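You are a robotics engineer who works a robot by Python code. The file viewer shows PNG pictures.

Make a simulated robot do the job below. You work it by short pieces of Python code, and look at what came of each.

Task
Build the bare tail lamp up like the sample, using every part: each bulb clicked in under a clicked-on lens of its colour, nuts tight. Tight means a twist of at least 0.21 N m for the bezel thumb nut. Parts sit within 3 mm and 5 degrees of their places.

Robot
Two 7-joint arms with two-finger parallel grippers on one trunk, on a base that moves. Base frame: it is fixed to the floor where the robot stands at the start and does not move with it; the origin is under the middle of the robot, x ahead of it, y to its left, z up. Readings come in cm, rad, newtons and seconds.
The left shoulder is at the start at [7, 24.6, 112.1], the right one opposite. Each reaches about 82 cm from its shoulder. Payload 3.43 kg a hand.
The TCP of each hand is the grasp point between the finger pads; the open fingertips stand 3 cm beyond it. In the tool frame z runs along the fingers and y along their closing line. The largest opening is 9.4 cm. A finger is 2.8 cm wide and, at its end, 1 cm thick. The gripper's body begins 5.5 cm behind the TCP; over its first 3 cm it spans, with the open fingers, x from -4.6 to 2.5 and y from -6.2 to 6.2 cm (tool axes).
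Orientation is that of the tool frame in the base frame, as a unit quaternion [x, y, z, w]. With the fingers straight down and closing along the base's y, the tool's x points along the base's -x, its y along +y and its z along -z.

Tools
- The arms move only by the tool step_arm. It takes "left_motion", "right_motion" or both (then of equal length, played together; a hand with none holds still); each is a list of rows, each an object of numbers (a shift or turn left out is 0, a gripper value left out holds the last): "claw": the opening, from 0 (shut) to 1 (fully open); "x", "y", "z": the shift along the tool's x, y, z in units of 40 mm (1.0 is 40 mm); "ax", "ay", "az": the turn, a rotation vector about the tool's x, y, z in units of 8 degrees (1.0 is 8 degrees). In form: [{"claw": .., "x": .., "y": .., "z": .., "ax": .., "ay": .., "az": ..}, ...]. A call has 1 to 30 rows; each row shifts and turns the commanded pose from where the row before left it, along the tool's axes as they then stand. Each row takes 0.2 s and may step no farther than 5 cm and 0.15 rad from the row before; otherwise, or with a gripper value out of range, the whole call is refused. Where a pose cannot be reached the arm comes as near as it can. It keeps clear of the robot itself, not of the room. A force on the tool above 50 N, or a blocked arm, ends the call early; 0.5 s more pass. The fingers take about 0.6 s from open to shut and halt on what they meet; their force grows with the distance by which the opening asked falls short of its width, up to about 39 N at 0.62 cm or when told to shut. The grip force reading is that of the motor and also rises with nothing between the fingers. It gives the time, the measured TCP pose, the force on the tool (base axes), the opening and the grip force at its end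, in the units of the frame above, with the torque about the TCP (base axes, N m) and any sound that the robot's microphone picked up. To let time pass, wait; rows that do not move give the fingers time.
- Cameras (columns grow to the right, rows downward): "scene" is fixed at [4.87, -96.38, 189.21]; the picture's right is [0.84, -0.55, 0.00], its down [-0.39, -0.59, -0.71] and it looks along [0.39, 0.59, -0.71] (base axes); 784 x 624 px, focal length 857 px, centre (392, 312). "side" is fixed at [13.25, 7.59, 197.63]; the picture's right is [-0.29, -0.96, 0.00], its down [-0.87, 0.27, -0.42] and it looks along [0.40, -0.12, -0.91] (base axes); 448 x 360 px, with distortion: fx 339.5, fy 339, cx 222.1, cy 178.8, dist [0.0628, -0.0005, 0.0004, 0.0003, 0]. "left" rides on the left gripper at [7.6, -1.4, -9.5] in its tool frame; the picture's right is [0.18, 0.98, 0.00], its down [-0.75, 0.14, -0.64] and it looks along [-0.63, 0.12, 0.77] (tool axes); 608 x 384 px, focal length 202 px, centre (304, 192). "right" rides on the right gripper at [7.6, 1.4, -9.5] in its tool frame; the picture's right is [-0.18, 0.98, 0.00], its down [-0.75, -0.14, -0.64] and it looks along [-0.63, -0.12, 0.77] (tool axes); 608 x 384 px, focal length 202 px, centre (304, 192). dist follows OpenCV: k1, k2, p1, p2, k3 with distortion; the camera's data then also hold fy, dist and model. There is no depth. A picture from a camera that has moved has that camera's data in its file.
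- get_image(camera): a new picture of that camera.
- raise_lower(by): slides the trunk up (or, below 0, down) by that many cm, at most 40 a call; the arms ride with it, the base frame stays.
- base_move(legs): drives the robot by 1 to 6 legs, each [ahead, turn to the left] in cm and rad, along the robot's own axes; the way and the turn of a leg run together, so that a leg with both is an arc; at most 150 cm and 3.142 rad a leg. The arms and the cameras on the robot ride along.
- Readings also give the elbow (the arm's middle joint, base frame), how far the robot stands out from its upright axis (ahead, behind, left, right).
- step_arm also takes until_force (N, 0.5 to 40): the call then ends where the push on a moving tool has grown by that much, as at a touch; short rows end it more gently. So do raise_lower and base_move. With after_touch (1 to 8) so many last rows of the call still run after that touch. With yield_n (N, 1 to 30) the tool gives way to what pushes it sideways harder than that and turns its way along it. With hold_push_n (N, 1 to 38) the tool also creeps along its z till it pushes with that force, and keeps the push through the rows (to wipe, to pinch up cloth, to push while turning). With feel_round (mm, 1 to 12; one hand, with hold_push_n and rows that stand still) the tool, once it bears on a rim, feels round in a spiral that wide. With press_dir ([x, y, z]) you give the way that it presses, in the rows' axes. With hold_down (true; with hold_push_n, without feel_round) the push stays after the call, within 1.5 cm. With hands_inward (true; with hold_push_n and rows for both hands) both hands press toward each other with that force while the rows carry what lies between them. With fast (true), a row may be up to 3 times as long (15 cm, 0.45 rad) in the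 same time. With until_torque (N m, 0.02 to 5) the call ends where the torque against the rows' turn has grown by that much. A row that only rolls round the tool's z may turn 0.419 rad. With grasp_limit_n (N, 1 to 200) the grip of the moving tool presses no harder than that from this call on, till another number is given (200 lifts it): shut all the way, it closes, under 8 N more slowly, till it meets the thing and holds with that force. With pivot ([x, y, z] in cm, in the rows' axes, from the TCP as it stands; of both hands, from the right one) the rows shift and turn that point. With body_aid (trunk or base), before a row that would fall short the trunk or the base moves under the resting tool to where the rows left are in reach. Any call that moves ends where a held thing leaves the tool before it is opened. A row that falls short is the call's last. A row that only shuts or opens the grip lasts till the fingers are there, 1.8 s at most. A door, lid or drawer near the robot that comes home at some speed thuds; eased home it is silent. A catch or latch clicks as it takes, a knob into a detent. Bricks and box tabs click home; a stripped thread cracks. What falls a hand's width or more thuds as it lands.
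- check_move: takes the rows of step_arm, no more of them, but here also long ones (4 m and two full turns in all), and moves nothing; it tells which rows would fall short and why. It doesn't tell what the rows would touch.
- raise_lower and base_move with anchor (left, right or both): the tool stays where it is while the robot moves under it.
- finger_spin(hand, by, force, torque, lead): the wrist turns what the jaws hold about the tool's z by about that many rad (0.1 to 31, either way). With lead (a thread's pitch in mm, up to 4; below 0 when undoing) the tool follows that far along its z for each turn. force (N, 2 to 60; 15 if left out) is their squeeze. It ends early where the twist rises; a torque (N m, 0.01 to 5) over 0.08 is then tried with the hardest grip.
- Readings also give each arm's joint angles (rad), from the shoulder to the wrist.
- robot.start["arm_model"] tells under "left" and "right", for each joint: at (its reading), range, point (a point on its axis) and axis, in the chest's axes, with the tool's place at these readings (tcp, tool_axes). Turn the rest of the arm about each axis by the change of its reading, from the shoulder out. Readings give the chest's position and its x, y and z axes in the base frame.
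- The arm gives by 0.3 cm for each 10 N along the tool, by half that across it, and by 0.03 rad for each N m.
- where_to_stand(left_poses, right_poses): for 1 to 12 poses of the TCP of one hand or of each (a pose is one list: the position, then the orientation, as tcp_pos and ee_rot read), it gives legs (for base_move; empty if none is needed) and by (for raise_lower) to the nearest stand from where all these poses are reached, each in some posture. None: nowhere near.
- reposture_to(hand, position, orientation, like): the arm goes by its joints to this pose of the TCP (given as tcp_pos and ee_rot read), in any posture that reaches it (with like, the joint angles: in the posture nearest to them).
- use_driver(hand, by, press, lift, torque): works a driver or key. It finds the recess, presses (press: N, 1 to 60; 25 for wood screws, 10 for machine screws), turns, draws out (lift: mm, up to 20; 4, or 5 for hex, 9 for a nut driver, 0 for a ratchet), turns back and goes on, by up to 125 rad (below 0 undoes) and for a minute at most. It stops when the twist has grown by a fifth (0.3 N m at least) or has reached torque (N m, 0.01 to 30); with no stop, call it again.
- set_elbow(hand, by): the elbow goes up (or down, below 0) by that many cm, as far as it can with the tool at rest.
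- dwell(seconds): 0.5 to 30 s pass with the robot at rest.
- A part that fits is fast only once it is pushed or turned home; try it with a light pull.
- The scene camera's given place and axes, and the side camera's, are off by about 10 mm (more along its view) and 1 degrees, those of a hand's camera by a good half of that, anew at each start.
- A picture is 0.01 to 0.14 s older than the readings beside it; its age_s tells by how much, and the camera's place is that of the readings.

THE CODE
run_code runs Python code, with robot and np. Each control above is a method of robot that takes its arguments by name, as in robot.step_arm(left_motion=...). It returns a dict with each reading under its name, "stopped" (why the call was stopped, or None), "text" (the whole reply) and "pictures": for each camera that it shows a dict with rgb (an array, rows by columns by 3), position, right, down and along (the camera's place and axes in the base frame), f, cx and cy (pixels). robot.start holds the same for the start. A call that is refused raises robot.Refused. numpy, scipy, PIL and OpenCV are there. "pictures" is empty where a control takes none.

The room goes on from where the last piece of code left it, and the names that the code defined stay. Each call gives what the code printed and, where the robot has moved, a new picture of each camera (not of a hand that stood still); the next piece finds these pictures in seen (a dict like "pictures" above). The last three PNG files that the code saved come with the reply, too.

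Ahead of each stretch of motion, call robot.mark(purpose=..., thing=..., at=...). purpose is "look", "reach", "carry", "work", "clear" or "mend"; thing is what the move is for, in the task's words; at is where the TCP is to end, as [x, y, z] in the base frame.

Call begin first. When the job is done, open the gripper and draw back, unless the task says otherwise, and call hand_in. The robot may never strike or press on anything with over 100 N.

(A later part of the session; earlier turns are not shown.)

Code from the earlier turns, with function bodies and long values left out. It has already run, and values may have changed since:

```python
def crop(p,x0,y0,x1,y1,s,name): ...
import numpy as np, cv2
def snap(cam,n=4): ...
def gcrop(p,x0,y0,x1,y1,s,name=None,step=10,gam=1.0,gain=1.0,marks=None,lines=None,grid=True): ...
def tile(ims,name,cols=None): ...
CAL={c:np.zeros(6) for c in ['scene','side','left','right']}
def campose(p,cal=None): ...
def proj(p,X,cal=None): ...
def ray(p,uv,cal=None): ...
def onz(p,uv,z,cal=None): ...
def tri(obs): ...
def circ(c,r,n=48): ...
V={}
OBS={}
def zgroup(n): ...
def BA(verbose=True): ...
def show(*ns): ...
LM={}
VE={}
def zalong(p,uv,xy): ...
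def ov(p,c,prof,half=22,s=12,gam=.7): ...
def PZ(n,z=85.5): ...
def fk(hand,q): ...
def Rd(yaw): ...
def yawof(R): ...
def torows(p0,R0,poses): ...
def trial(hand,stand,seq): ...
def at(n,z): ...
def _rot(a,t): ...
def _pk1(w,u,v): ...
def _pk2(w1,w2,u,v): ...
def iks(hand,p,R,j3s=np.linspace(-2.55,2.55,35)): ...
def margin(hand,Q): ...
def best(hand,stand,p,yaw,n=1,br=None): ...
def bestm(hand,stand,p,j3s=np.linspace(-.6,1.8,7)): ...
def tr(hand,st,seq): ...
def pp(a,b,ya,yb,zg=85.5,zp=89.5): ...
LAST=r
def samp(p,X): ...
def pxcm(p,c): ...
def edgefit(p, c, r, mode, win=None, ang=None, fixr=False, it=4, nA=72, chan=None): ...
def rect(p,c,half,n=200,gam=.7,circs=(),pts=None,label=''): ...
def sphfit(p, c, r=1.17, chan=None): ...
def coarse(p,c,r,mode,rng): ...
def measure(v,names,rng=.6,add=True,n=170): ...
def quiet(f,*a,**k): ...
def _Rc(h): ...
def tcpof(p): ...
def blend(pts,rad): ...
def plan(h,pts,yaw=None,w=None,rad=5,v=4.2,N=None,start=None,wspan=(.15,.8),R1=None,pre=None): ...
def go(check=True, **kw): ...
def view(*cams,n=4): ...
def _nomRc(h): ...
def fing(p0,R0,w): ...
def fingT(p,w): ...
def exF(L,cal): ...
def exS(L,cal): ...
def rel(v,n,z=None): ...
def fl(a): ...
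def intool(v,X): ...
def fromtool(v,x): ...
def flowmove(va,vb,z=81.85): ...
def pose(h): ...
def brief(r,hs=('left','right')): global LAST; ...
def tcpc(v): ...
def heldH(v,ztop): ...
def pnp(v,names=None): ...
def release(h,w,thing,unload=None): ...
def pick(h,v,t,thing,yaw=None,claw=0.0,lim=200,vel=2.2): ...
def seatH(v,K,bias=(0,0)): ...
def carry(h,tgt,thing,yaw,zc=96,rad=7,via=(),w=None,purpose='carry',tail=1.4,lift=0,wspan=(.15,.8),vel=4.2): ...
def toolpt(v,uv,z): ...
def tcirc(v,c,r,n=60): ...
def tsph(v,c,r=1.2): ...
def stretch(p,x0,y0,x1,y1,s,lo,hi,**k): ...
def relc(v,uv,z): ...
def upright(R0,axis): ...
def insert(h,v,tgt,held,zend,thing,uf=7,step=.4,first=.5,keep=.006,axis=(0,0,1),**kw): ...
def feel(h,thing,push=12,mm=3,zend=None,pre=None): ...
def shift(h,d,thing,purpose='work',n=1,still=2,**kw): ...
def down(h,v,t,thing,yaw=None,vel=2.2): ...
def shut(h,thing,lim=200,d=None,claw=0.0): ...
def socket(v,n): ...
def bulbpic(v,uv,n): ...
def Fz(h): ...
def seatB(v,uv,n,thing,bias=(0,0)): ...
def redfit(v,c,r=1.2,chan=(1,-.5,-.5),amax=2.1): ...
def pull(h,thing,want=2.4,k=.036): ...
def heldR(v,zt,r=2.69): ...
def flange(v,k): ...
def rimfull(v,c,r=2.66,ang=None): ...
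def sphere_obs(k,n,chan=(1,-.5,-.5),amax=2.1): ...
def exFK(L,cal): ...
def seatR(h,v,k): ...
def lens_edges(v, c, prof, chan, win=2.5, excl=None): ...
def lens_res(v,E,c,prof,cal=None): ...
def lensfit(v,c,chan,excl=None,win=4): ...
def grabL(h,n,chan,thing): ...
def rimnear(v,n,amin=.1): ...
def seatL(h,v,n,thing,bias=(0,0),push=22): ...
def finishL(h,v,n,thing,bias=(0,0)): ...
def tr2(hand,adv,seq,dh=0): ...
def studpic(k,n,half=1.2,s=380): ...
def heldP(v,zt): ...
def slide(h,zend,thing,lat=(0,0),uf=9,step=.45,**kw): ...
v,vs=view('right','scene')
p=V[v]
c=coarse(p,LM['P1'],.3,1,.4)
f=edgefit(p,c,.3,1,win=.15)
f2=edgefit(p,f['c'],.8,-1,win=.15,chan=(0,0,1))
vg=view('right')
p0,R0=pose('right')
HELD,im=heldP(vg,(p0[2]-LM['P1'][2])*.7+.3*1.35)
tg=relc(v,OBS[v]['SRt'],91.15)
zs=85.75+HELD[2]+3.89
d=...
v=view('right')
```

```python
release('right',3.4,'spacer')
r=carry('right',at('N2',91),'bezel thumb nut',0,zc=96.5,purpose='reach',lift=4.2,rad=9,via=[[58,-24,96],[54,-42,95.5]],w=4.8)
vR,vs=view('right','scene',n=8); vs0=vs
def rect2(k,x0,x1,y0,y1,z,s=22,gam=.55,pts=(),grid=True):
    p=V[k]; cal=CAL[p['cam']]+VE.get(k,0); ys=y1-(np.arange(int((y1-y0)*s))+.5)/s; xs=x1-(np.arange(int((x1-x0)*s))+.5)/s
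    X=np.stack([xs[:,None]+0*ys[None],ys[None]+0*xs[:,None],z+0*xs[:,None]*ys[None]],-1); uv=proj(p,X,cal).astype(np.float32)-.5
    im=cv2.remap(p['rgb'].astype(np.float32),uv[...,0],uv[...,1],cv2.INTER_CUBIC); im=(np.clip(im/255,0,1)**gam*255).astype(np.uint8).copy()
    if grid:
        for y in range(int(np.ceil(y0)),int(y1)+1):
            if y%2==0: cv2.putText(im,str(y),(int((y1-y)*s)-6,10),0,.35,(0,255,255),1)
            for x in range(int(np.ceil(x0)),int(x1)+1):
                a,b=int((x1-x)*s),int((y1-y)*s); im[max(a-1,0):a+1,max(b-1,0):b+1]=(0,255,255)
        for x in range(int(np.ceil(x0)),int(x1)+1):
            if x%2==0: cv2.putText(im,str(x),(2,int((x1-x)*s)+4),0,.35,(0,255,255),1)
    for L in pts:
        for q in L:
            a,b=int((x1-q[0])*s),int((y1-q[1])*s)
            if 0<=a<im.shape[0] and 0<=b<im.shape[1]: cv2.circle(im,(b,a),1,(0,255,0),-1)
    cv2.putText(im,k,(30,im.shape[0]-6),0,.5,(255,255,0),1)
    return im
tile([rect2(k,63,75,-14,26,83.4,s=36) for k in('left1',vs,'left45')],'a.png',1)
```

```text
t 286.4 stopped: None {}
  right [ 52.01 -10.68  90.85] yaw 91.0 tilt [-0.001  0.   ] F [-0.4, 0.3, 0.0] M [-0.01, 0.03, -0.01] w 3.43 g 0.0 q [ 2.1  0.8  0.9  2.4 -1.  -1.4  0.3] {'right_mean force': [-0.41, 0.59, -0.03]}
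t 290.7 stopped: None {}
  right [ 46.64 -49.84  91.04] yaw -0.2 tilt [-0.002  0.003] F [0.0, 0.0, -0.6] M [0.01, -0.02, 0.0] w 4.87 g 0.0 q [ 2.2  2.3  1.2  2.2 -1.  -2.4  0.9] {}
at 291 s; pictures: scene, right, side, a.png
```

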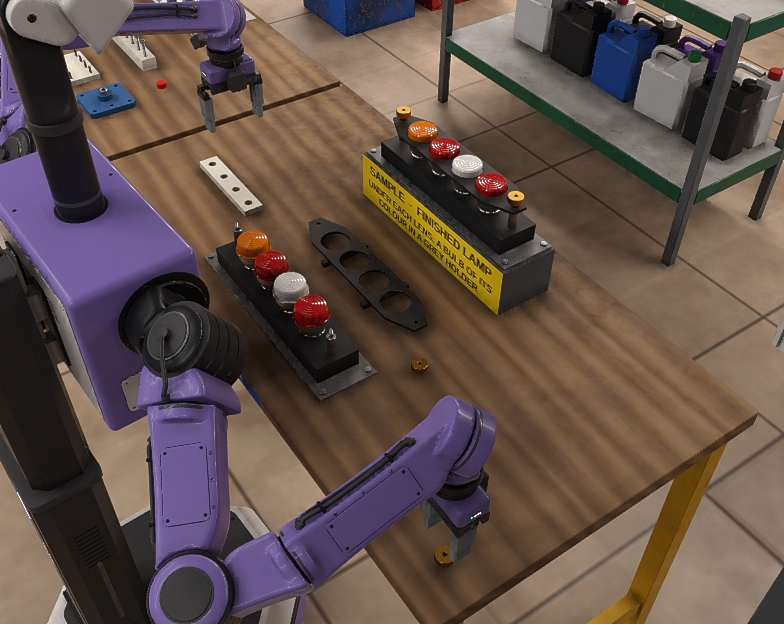

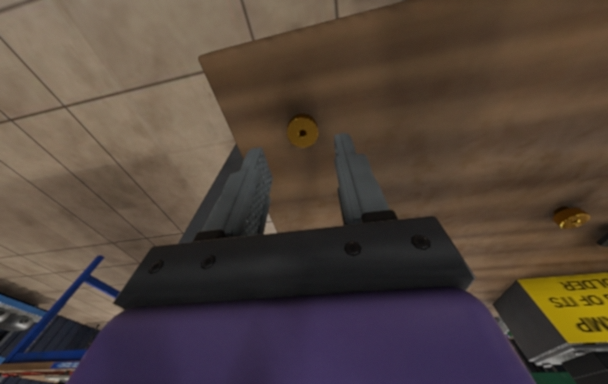

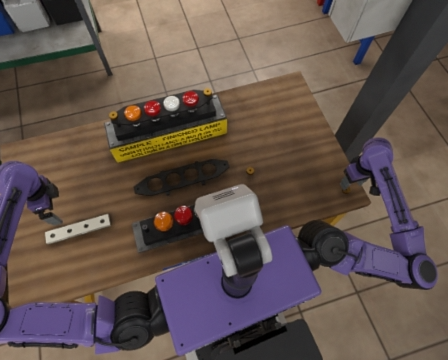

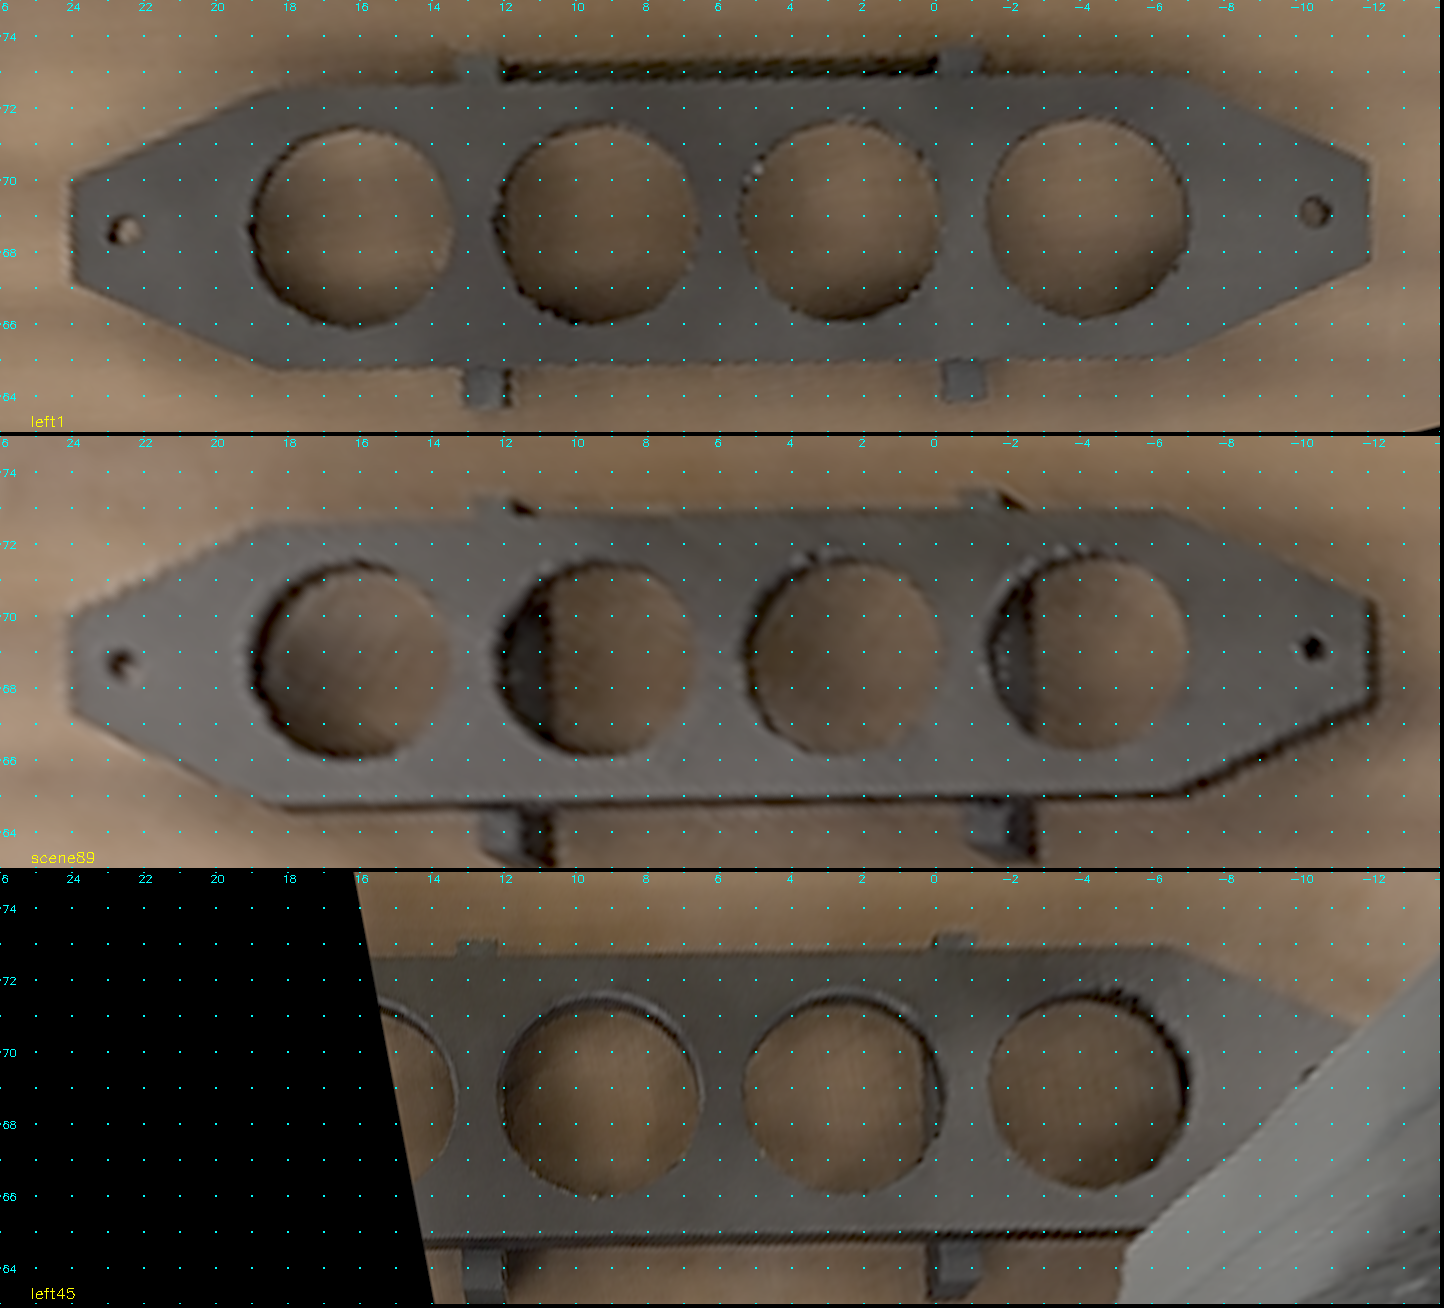

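```python
import inspect
vs=view('scene','side','left','right')
print(vs)
print(pose('left'),pose('right'))
from PIL import Image
Image.fromarray(cv2.resize(V[vs[0]]['rgb'].astype(np.uint8),None,fx=2,fy=2,interpolation=cv2.INTER_CUBIC)).save('a.png')
Image.fromarray(cv2.resize(V[vs[1]]['rgb'].astype(np.uint8),None,fx=3,fy=3,interpolation=cv2.INTER_CUBIC)).save('b.png')
Image.fromarray(cv2.resize(V[vs[2]]['rgb'].astype(np.uint8),None,fx=2.5,fy=2.5,interpolation=cv2.INTER_CUBIC)).save('c.png')
print(list(LM.keys()))
print({k:(v if not isinstance(v,(dict,)) else '...') for k,v in LAST.items() if k not in('text','pictures')})
```

```text
['scene90', 'side90', 'left90', 'right90']
(array([63.657, 46.264, 99.034]), array([[-0.014,  1.   , -0.001],
       [ 1.   ,  0.014, -0.001],
       [-0.001, -0.001, -1.   ]])) (array([ 46.642, -49.841,  91.039]), array([[-1.   ,  0.004, -0.002],
       [ 0.004,  1.   ,  0.003],
       [ 0.002,  0.003, -1.   ]]))
['B1', 'B2', 'B3', 'B4', 'H1', 'H2', 'H3', 'H4', 'K1', 'K2', 'K3', 'K4', 'LO', 'LR1', 'LR2', 'LW', 'N1', 'N2', 'P1', 'P2', 'R1', 'R2', 'R3', 'R4', 'SLb', 'SLt', 'SRb', 'SRt', 'ZL', 'ZR', 'hFL', 'hFR', 'hNL', 'hNR', 'pFR', 'pNL', 'pNR', 'sL1', 'sL3', 'sL4', 'sN1', 'sN2', 'T4', 'T3', 'T2', 'T1', 'G1', 'Q4', 'Q1', 'G2', 'G3', 'G4', 'F2', 'U2', 'F3', 'W1', 'W2', 'W3', 'W4', 'U3', 'F4', 'U4', 'F1', 'U1', 'L4', 'L1', 'L2', 'L3']
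{'stopped': None, 't': 290.7, 'left_tcp_pos': [63.71, 46.26, 98.98], 'left_ee_rot': [0.702, 0.712, -0.001, 0.0], 'left_force': [-0.3, -1.1, -0.1], 'left_moment': [-0.01, 0.03, -0.01], 'left_grip_width': 9.39, 'left_grip_force': 0.1, 'left_joint angles': [2.426, 1.175, 0.686, 1.684, -0.731, -1.775, -0.73], 'left_elbow': [30.83, 52.9, 120.43], 'right_tcp_pos': [46.6, -49.82, 91.02], 'right_ee_rot': [0.002, 1.0, 0.002, -0.001], 'right_force': [0.0, 0.0, -0.6], 'right_moment': [0.01, -0.02, 0.0], 'right_grip_width': 4.87, 'right_grip_force': 0.0, 'right_joint angles': [2.171, 2.325, 1.183, 2.211, -0.963, -2.368, 0.894], 'right_elbow': [14.27, -46.79, 101.36], "right joints allow a turn about the tool's z of": [2.269, -4.189], 'trunk travel left (down, up)': [-70.3, 13.7], 'robot x, y, heading': [17.58, 1.08, 0.08], 'stands out': [55.7, 27.2, 57.8, 58.9], 'chest position': [17.62, 0.98, 112.26], 'chest axes': [[0.9969, 0.079, 0.0], [-0.079, 0.9969, 0.0], [0.0, 0.0, 1.0]]}
at 291 s; pictures: a.png, b.png, c.png
```

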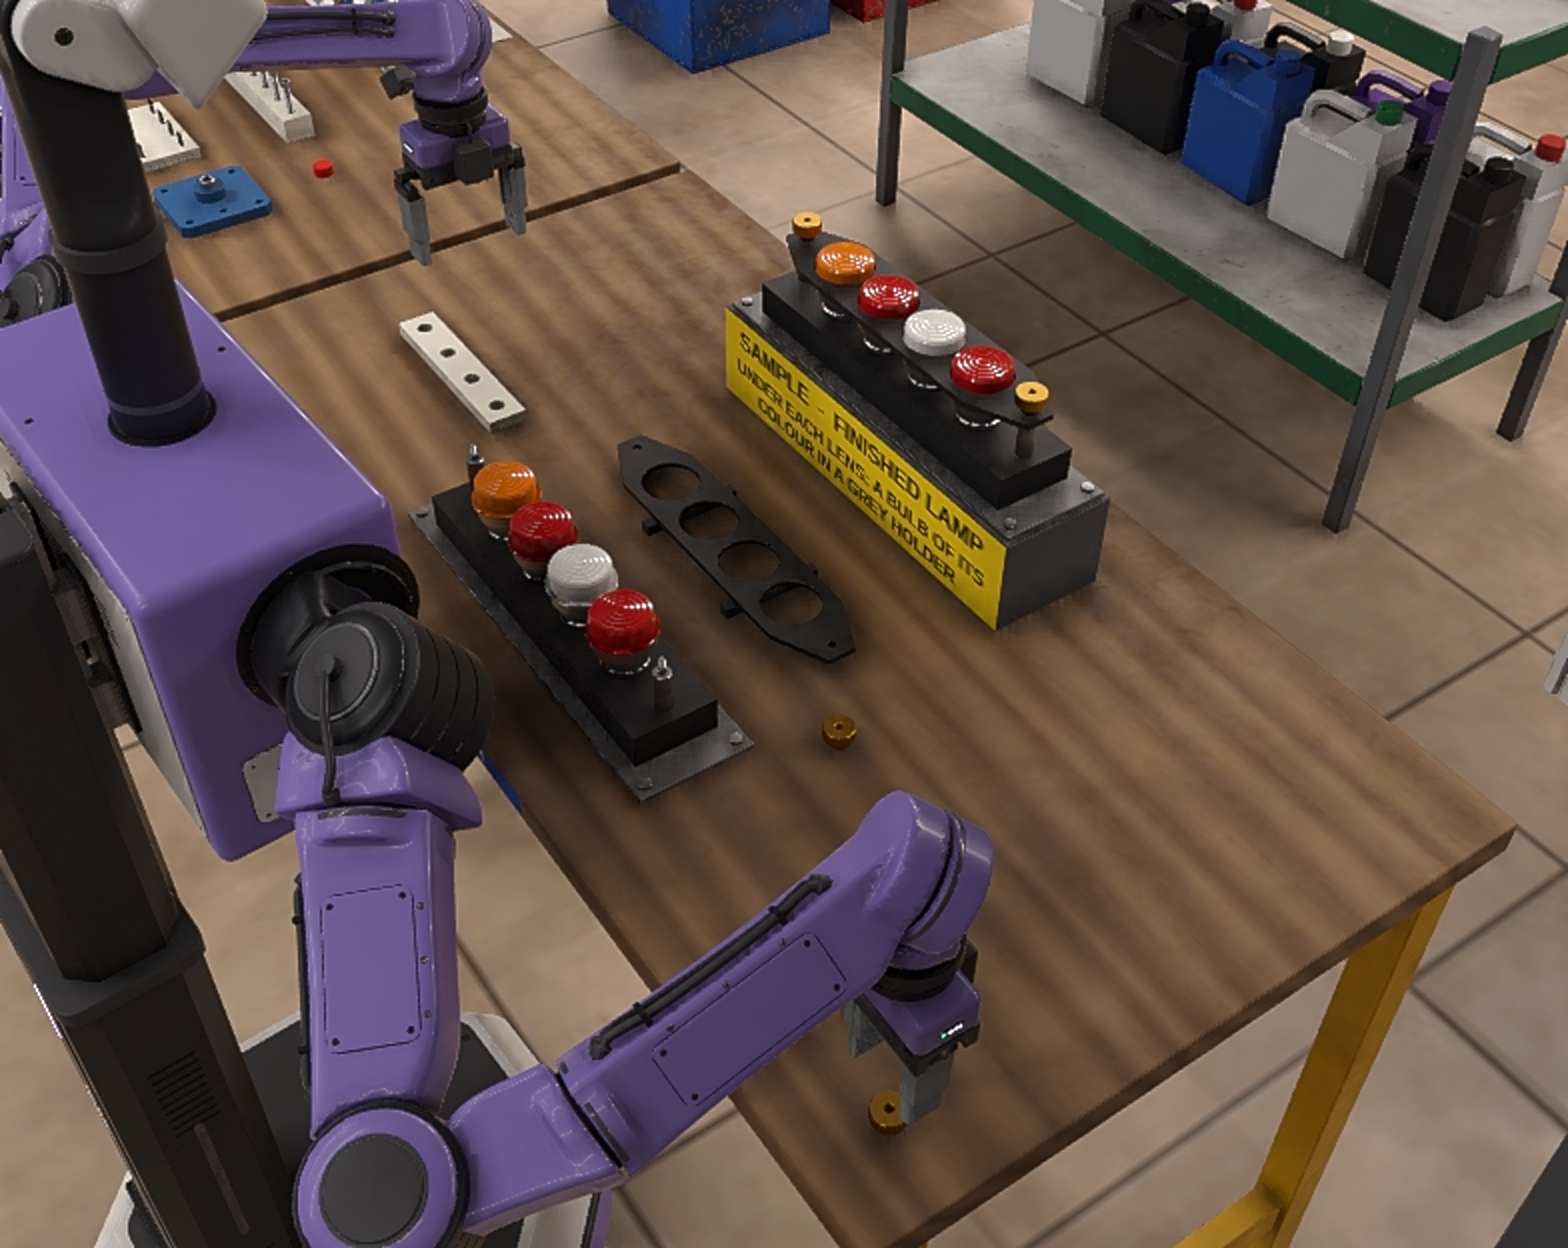

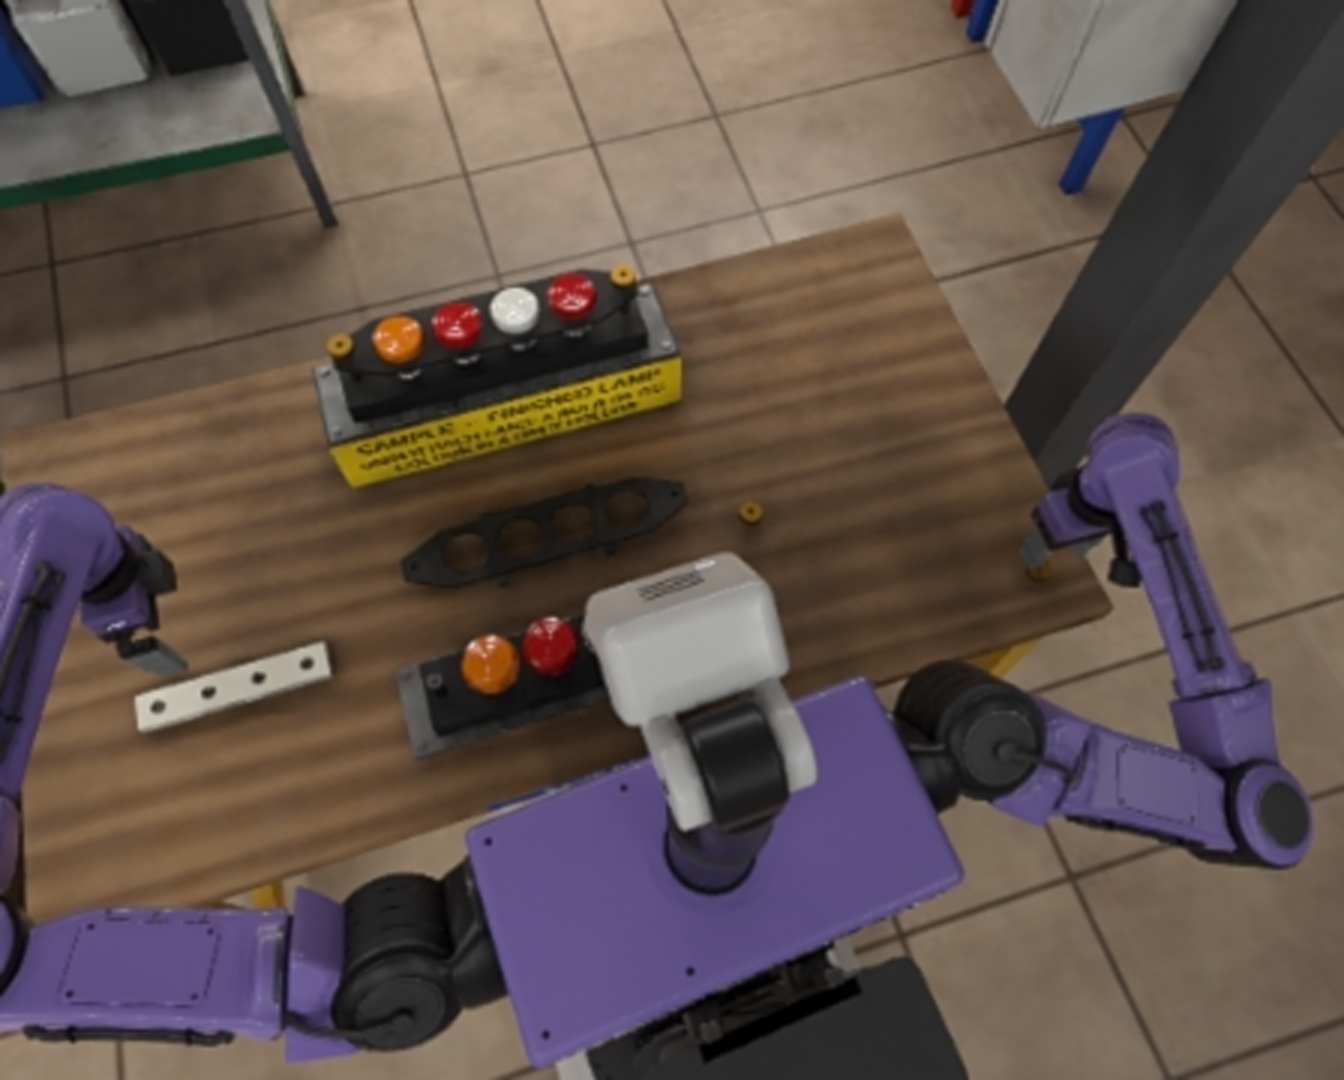

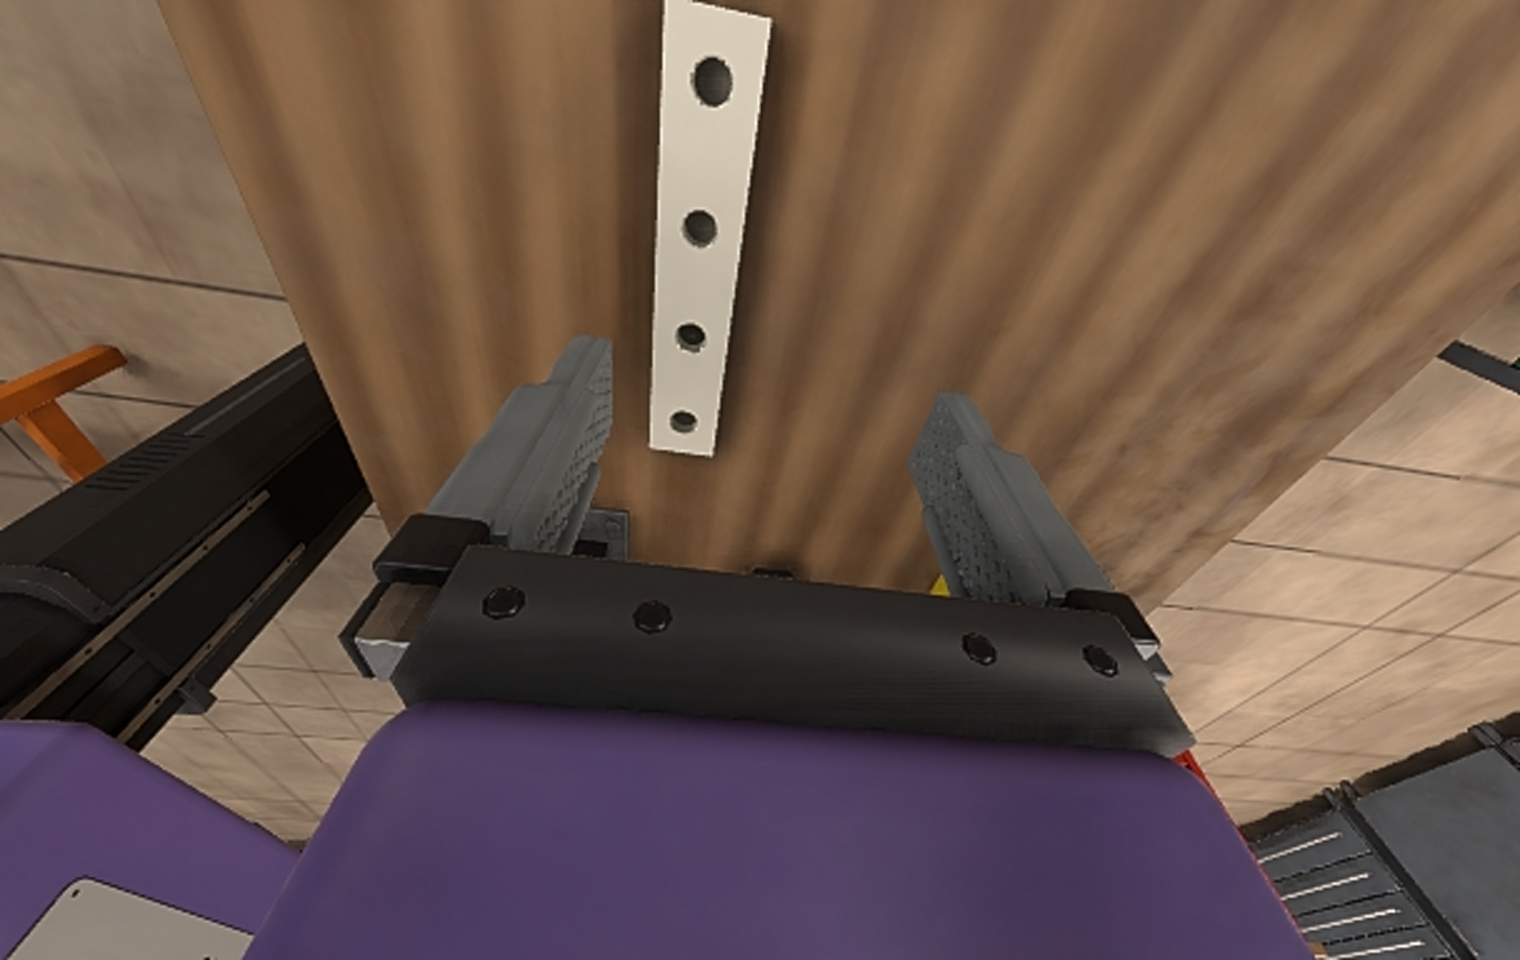

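```python
robot.mark(purpose='reach',thing='bezel',at=[68.88,6.02,95.5])
r=go(left=dict(pts=[[68.4,14,98.5],[68.88,6.02,95.5]],yaw=-89.1,rad=8))
vb,vsb=view('left','scene')
print(vb,pose('left'))
im=rect2(vb,62,76,-14,18,83.4,s=40,gam=.5)
Image.fromarray(im).save('a.png')
Image.fromarray((np.clip(cv2.resize(V[vb]['rgb'].astype(np.float32),None,fx=2.5,fy=2.5,interpolation=cv2.INTER_CUBIC)/255,0,1)**.6*255).astype(np.uint8)).save('b.png')
```

```text
t 293.7 stopped: None {}
  left [68.97  6.34 95.57] yaw -89.2 tilt [-0.004 -0.001] F [0.5, 0.4, -0.2] M [0.01, 0.0, 0.0] w 9.39 g 0.1 q [ 2.1  0.2  1.   1.5 -0.5 -1.4 -0.2] {}
left91 (array([68.966,  6.34 , 95.573]), array([[-0.015,  1.   , -0.004],
       [ 1.   ,  0.015, -0.001],
       [-0.001, -0.004, -1.   ]]))
at 294 s; pictures: scene, left, side, a.png, b.png
```

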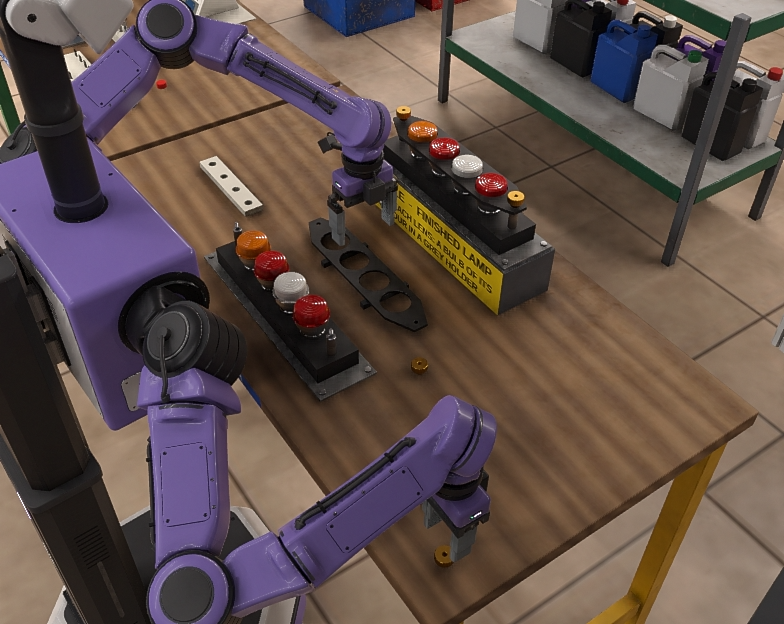

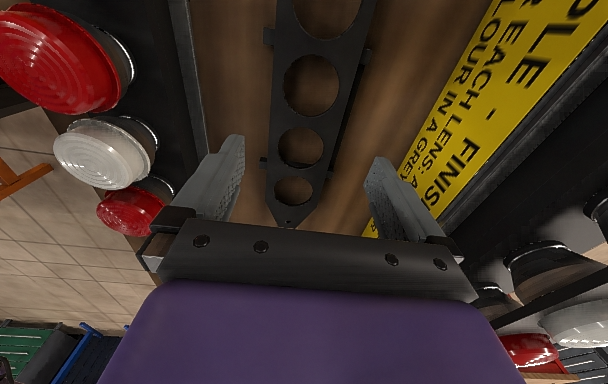

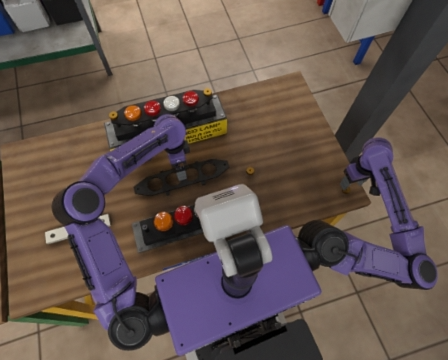

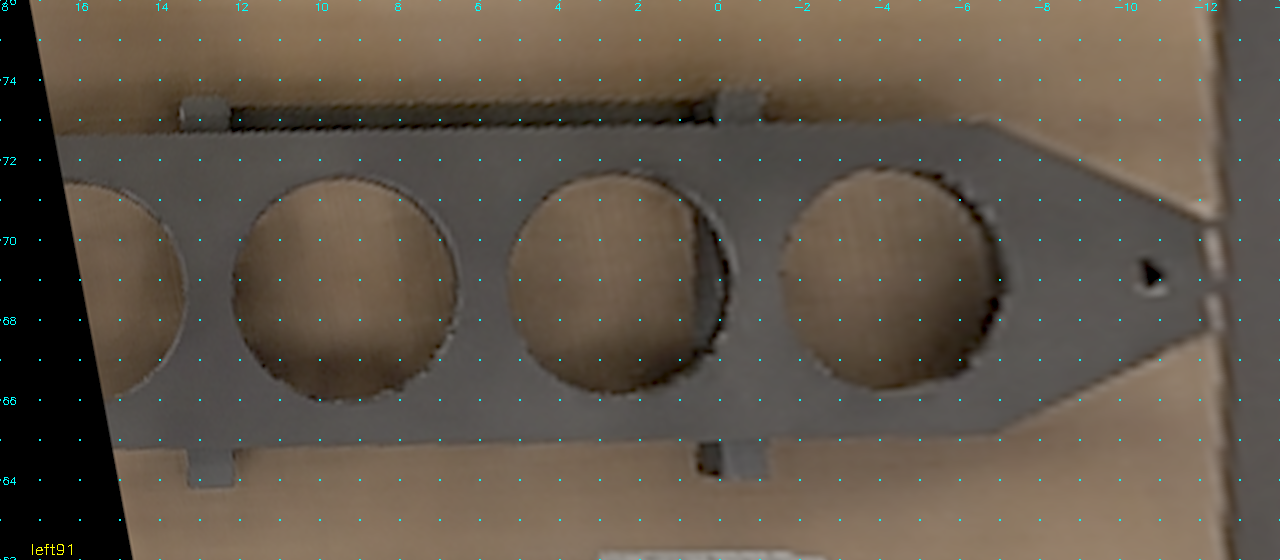

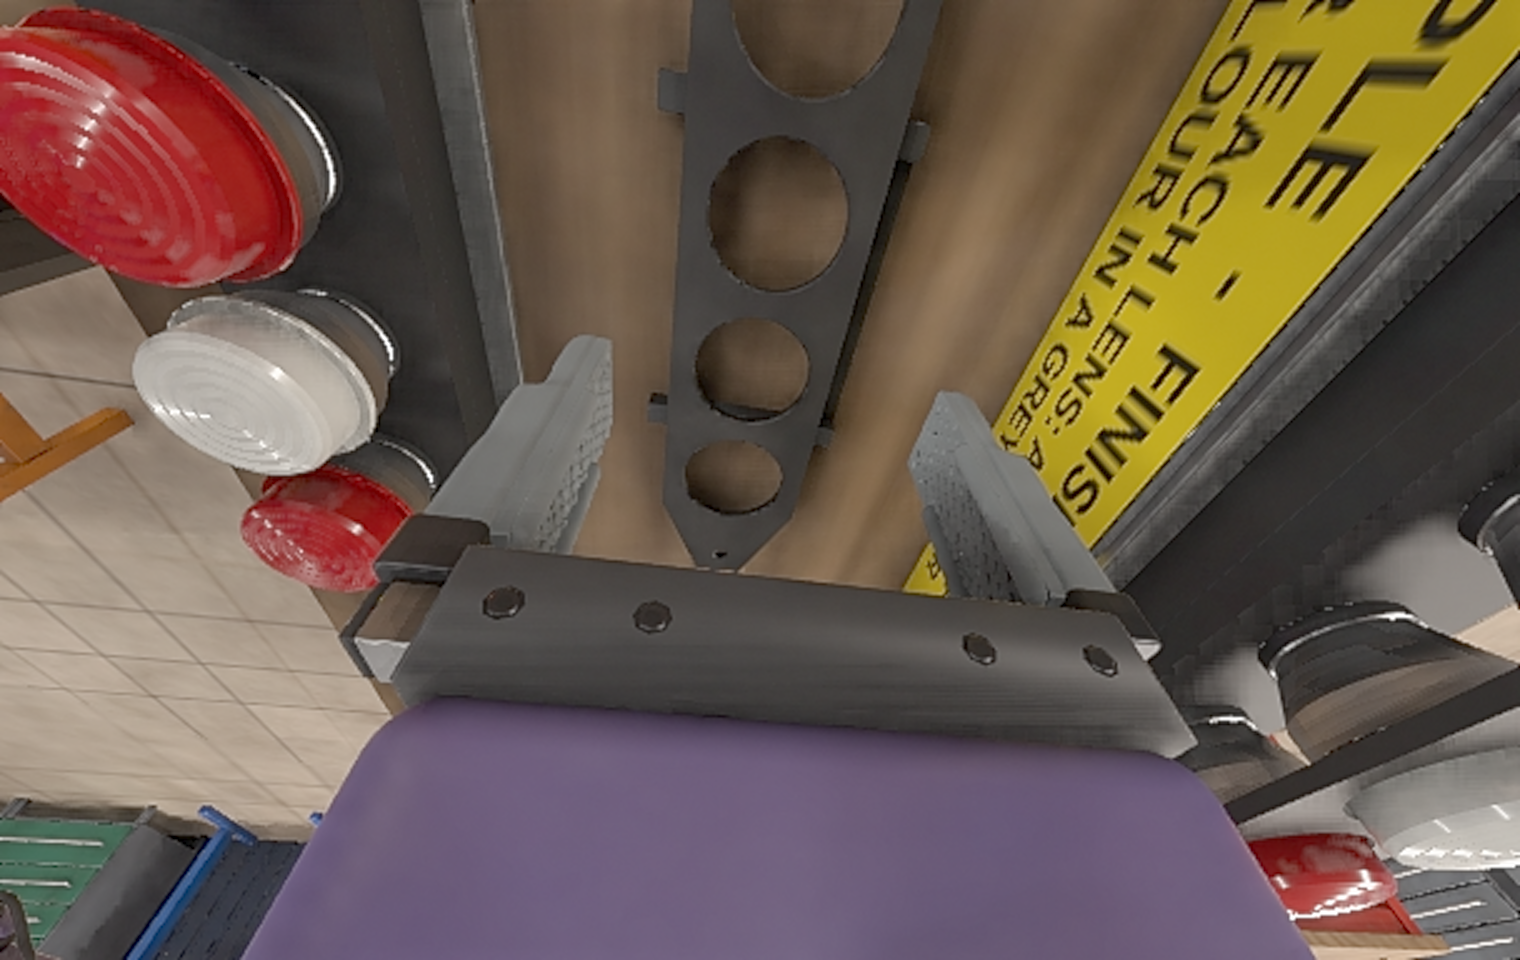

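```python
def vis(v,X):
    uv=proj(V[v],np.array(X),CAL[V[v]['cam']]); h,w=V[v]['rgb'].shape[:2]; return uv if (0<uv[0]<w and 0<uv[1]<h) else None
for v in V:
    if V[v]['cam'] in('left','right'):
        uv=vis(v,[73.2,6,82.5])
        if uv is not None and uv[1]<235: print(v,uv.round(0),campose(V[v])[0].round(1))
ims=[rect2(v,62,77,-4,16,82.4,s=40,gam=.45) for v in ['scene89',vb,'side90','left1']]
tile(ims,'a.png',2)
```

```text
left0 [319. 167.] [ 48.8  -1.6 121.7]
right0 [477. 180.] [ 29.4 -36.5 130.1]
left1 [305. 109.] [ 61.6   3.  121.4]
right1 [472. 145.] [ 45.2 -33.4 130. ]
left24 [483. 160.] [ 46.5   1.5 105.5]
left25 [489. 162.] [ 46.2   0.8 103. ]
left26 [492. 167.] [ 45.9   0.9 101.7]
left27 [489. 164.] [ 46.    0.8 102.2]
left28 [483. 160.] [ 46.2   0.9 103.1]
left29 [491. 167.] [ 45.8   0.9 101.7]
left30 [493. 167.] [ 46.    0.9 101.7]
left34 [435. 191.] [ 46.8   8.1 105. ]
left38 [394. 214.] [ 46.8  15.  105.3]
left45 [485. 110.] [ 50.2   9.9 107.6]
left46 [529. 134.] [ 50.   10.2 101.3]
left47 [528. 137.] [ 50.   10.4 101.2]
left50 [449. 158.] [ 50.1  16.8 107.7]
left51 [479. 187.] [ 50.1  17.  101.3]
left54 [421. 195.] [ 49.7  24.  108.1]
left55 [444. 224.] [ 49.8  23.6 101.3]
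right59 [187. 192.] [ 50.5 -11.8 107.6]
right60 [166. 224.] [ 50.4 -11.9 100.9]
left64 [447. 162.] [ 50.   17.2 107.6]
left65 [467. 178.] [ 49.9  16.9 103.3]
left66 [467. 178.] [ 49.9  16.9 103.3]
right70 [76. 41.] [ 50.4   8.4 107.2]
right75 [159. 159.] [ 50.1  -5.  106.8]
right79 [185. 195.] [ 50.6 -11.7 106.8]
right87 [208. 214.] [ 50.6 -18.2 108.5]
left91 [342. 125.] [ 67.2  14.2 105.6]
at 294 s; pictures: a.png
```

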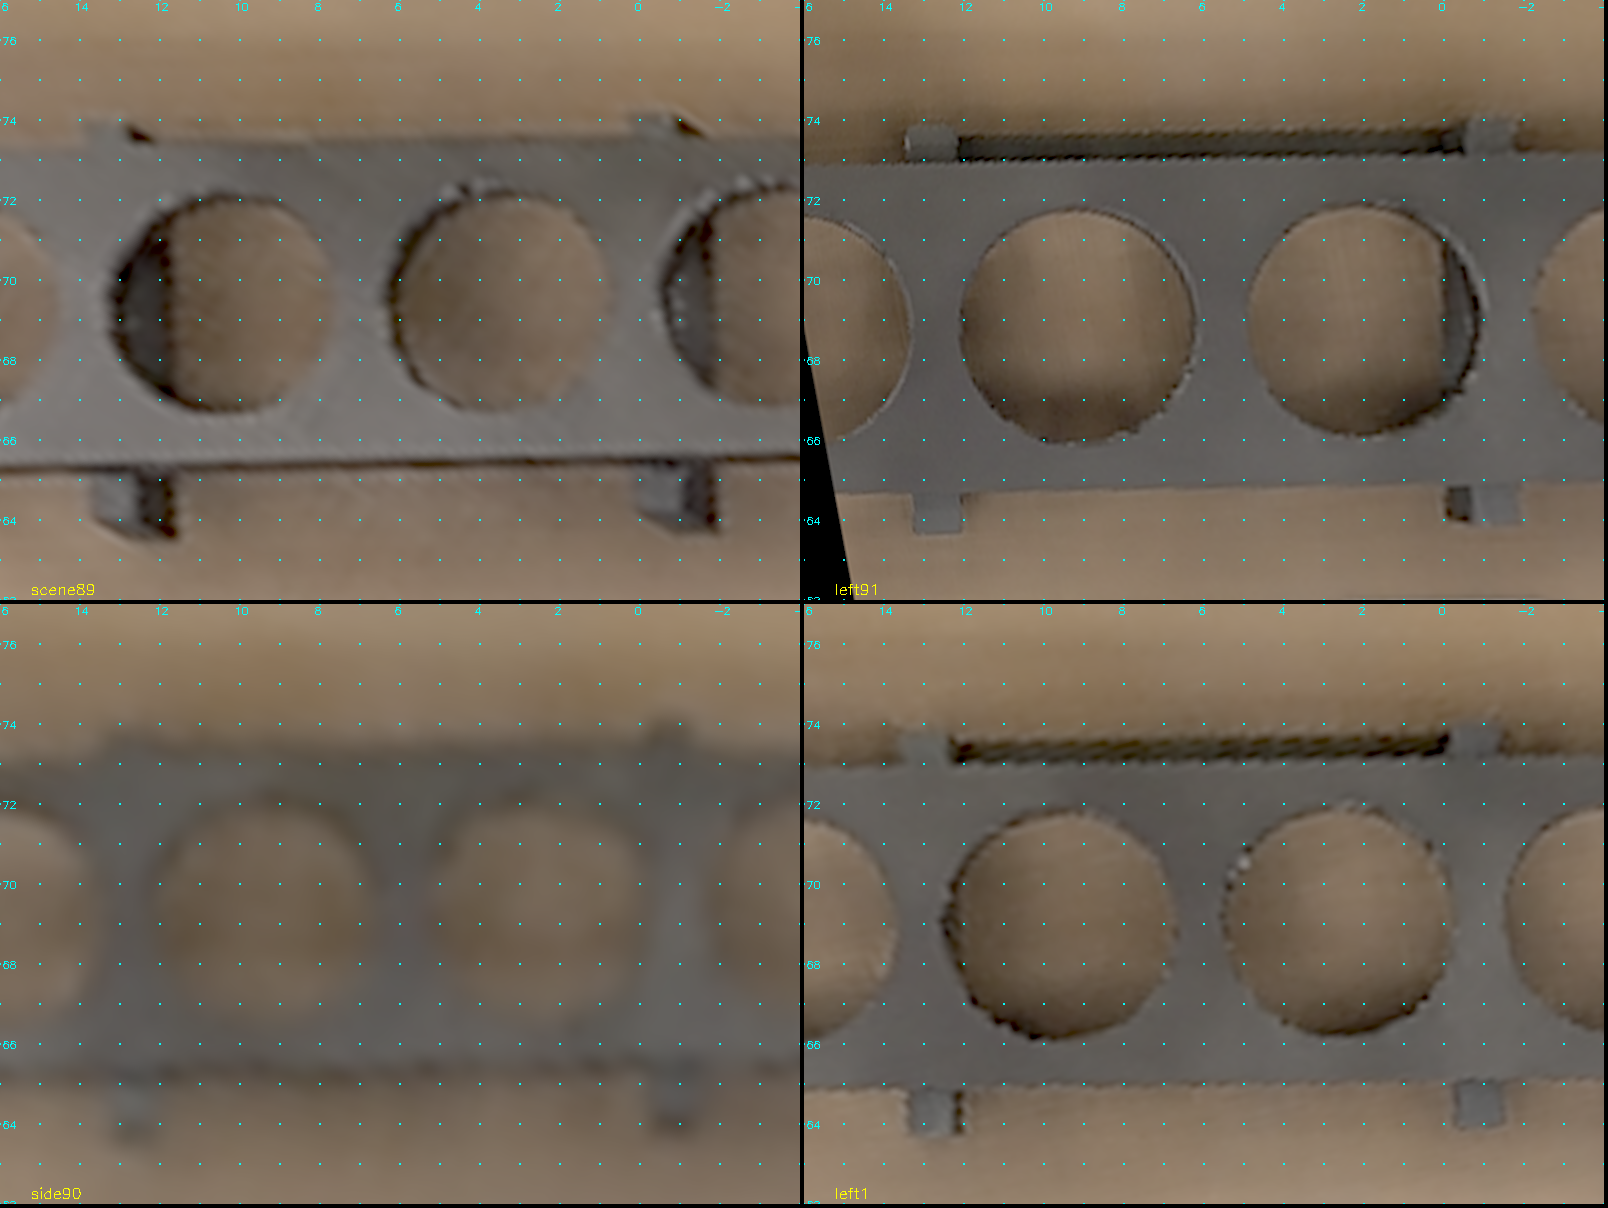

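```python
p0,R0=pose('left'); t=np.array([68.88,5.96,85.75])
robot.mark(purpose='reach',thing='bezel',at=fl(t))
rows,W=plan('left',[[t[0],t[1],91],t],yaw=-89.0,rad=2,v=2.0,start=(p0,R0))
r=brief(robot.step_arm(left_motion=rows,until_force=6),('left',))
vb2,vsb2=view('left','scene')
print(vb2,pose('left'))
im=rect2(vb2,62,76,-4,16,83.4,s=50,gam=.5)
Image.fromarray(im).save('a.png')
Image.fromarray((np.clip(cv2.resize(V[vb2]['rgb'].astype(np.float32),None,fx=2.5,fy=2.5,interpolation=cv2.INTER_CUBIC)/255,0,1)**.6*255).astype(np.uint8)).save('b.png')
```

```text
t 298.1 stopped: None {}
  left [68.77  5.8  85.73] yaw -89.2 tilt [-0.001 -0.001] F [0.2, 0.4, 1.1] M [0.0, -0.01, 0.01] w 9.39 g 0.1 q [ 1.9  0.1  0.9  1.4 -0.7 -1.2 -0.2] {}
left92 (array([68.767,  5.796, 85.729]), array([[-0.014,  1.   , -0.001],
       [ 1.   ,  0.014, -0.001],
       [-0.001, -0.001, -1.   ]]))
at 298 s; pictures: scene, left, side, a.png, b.png
```

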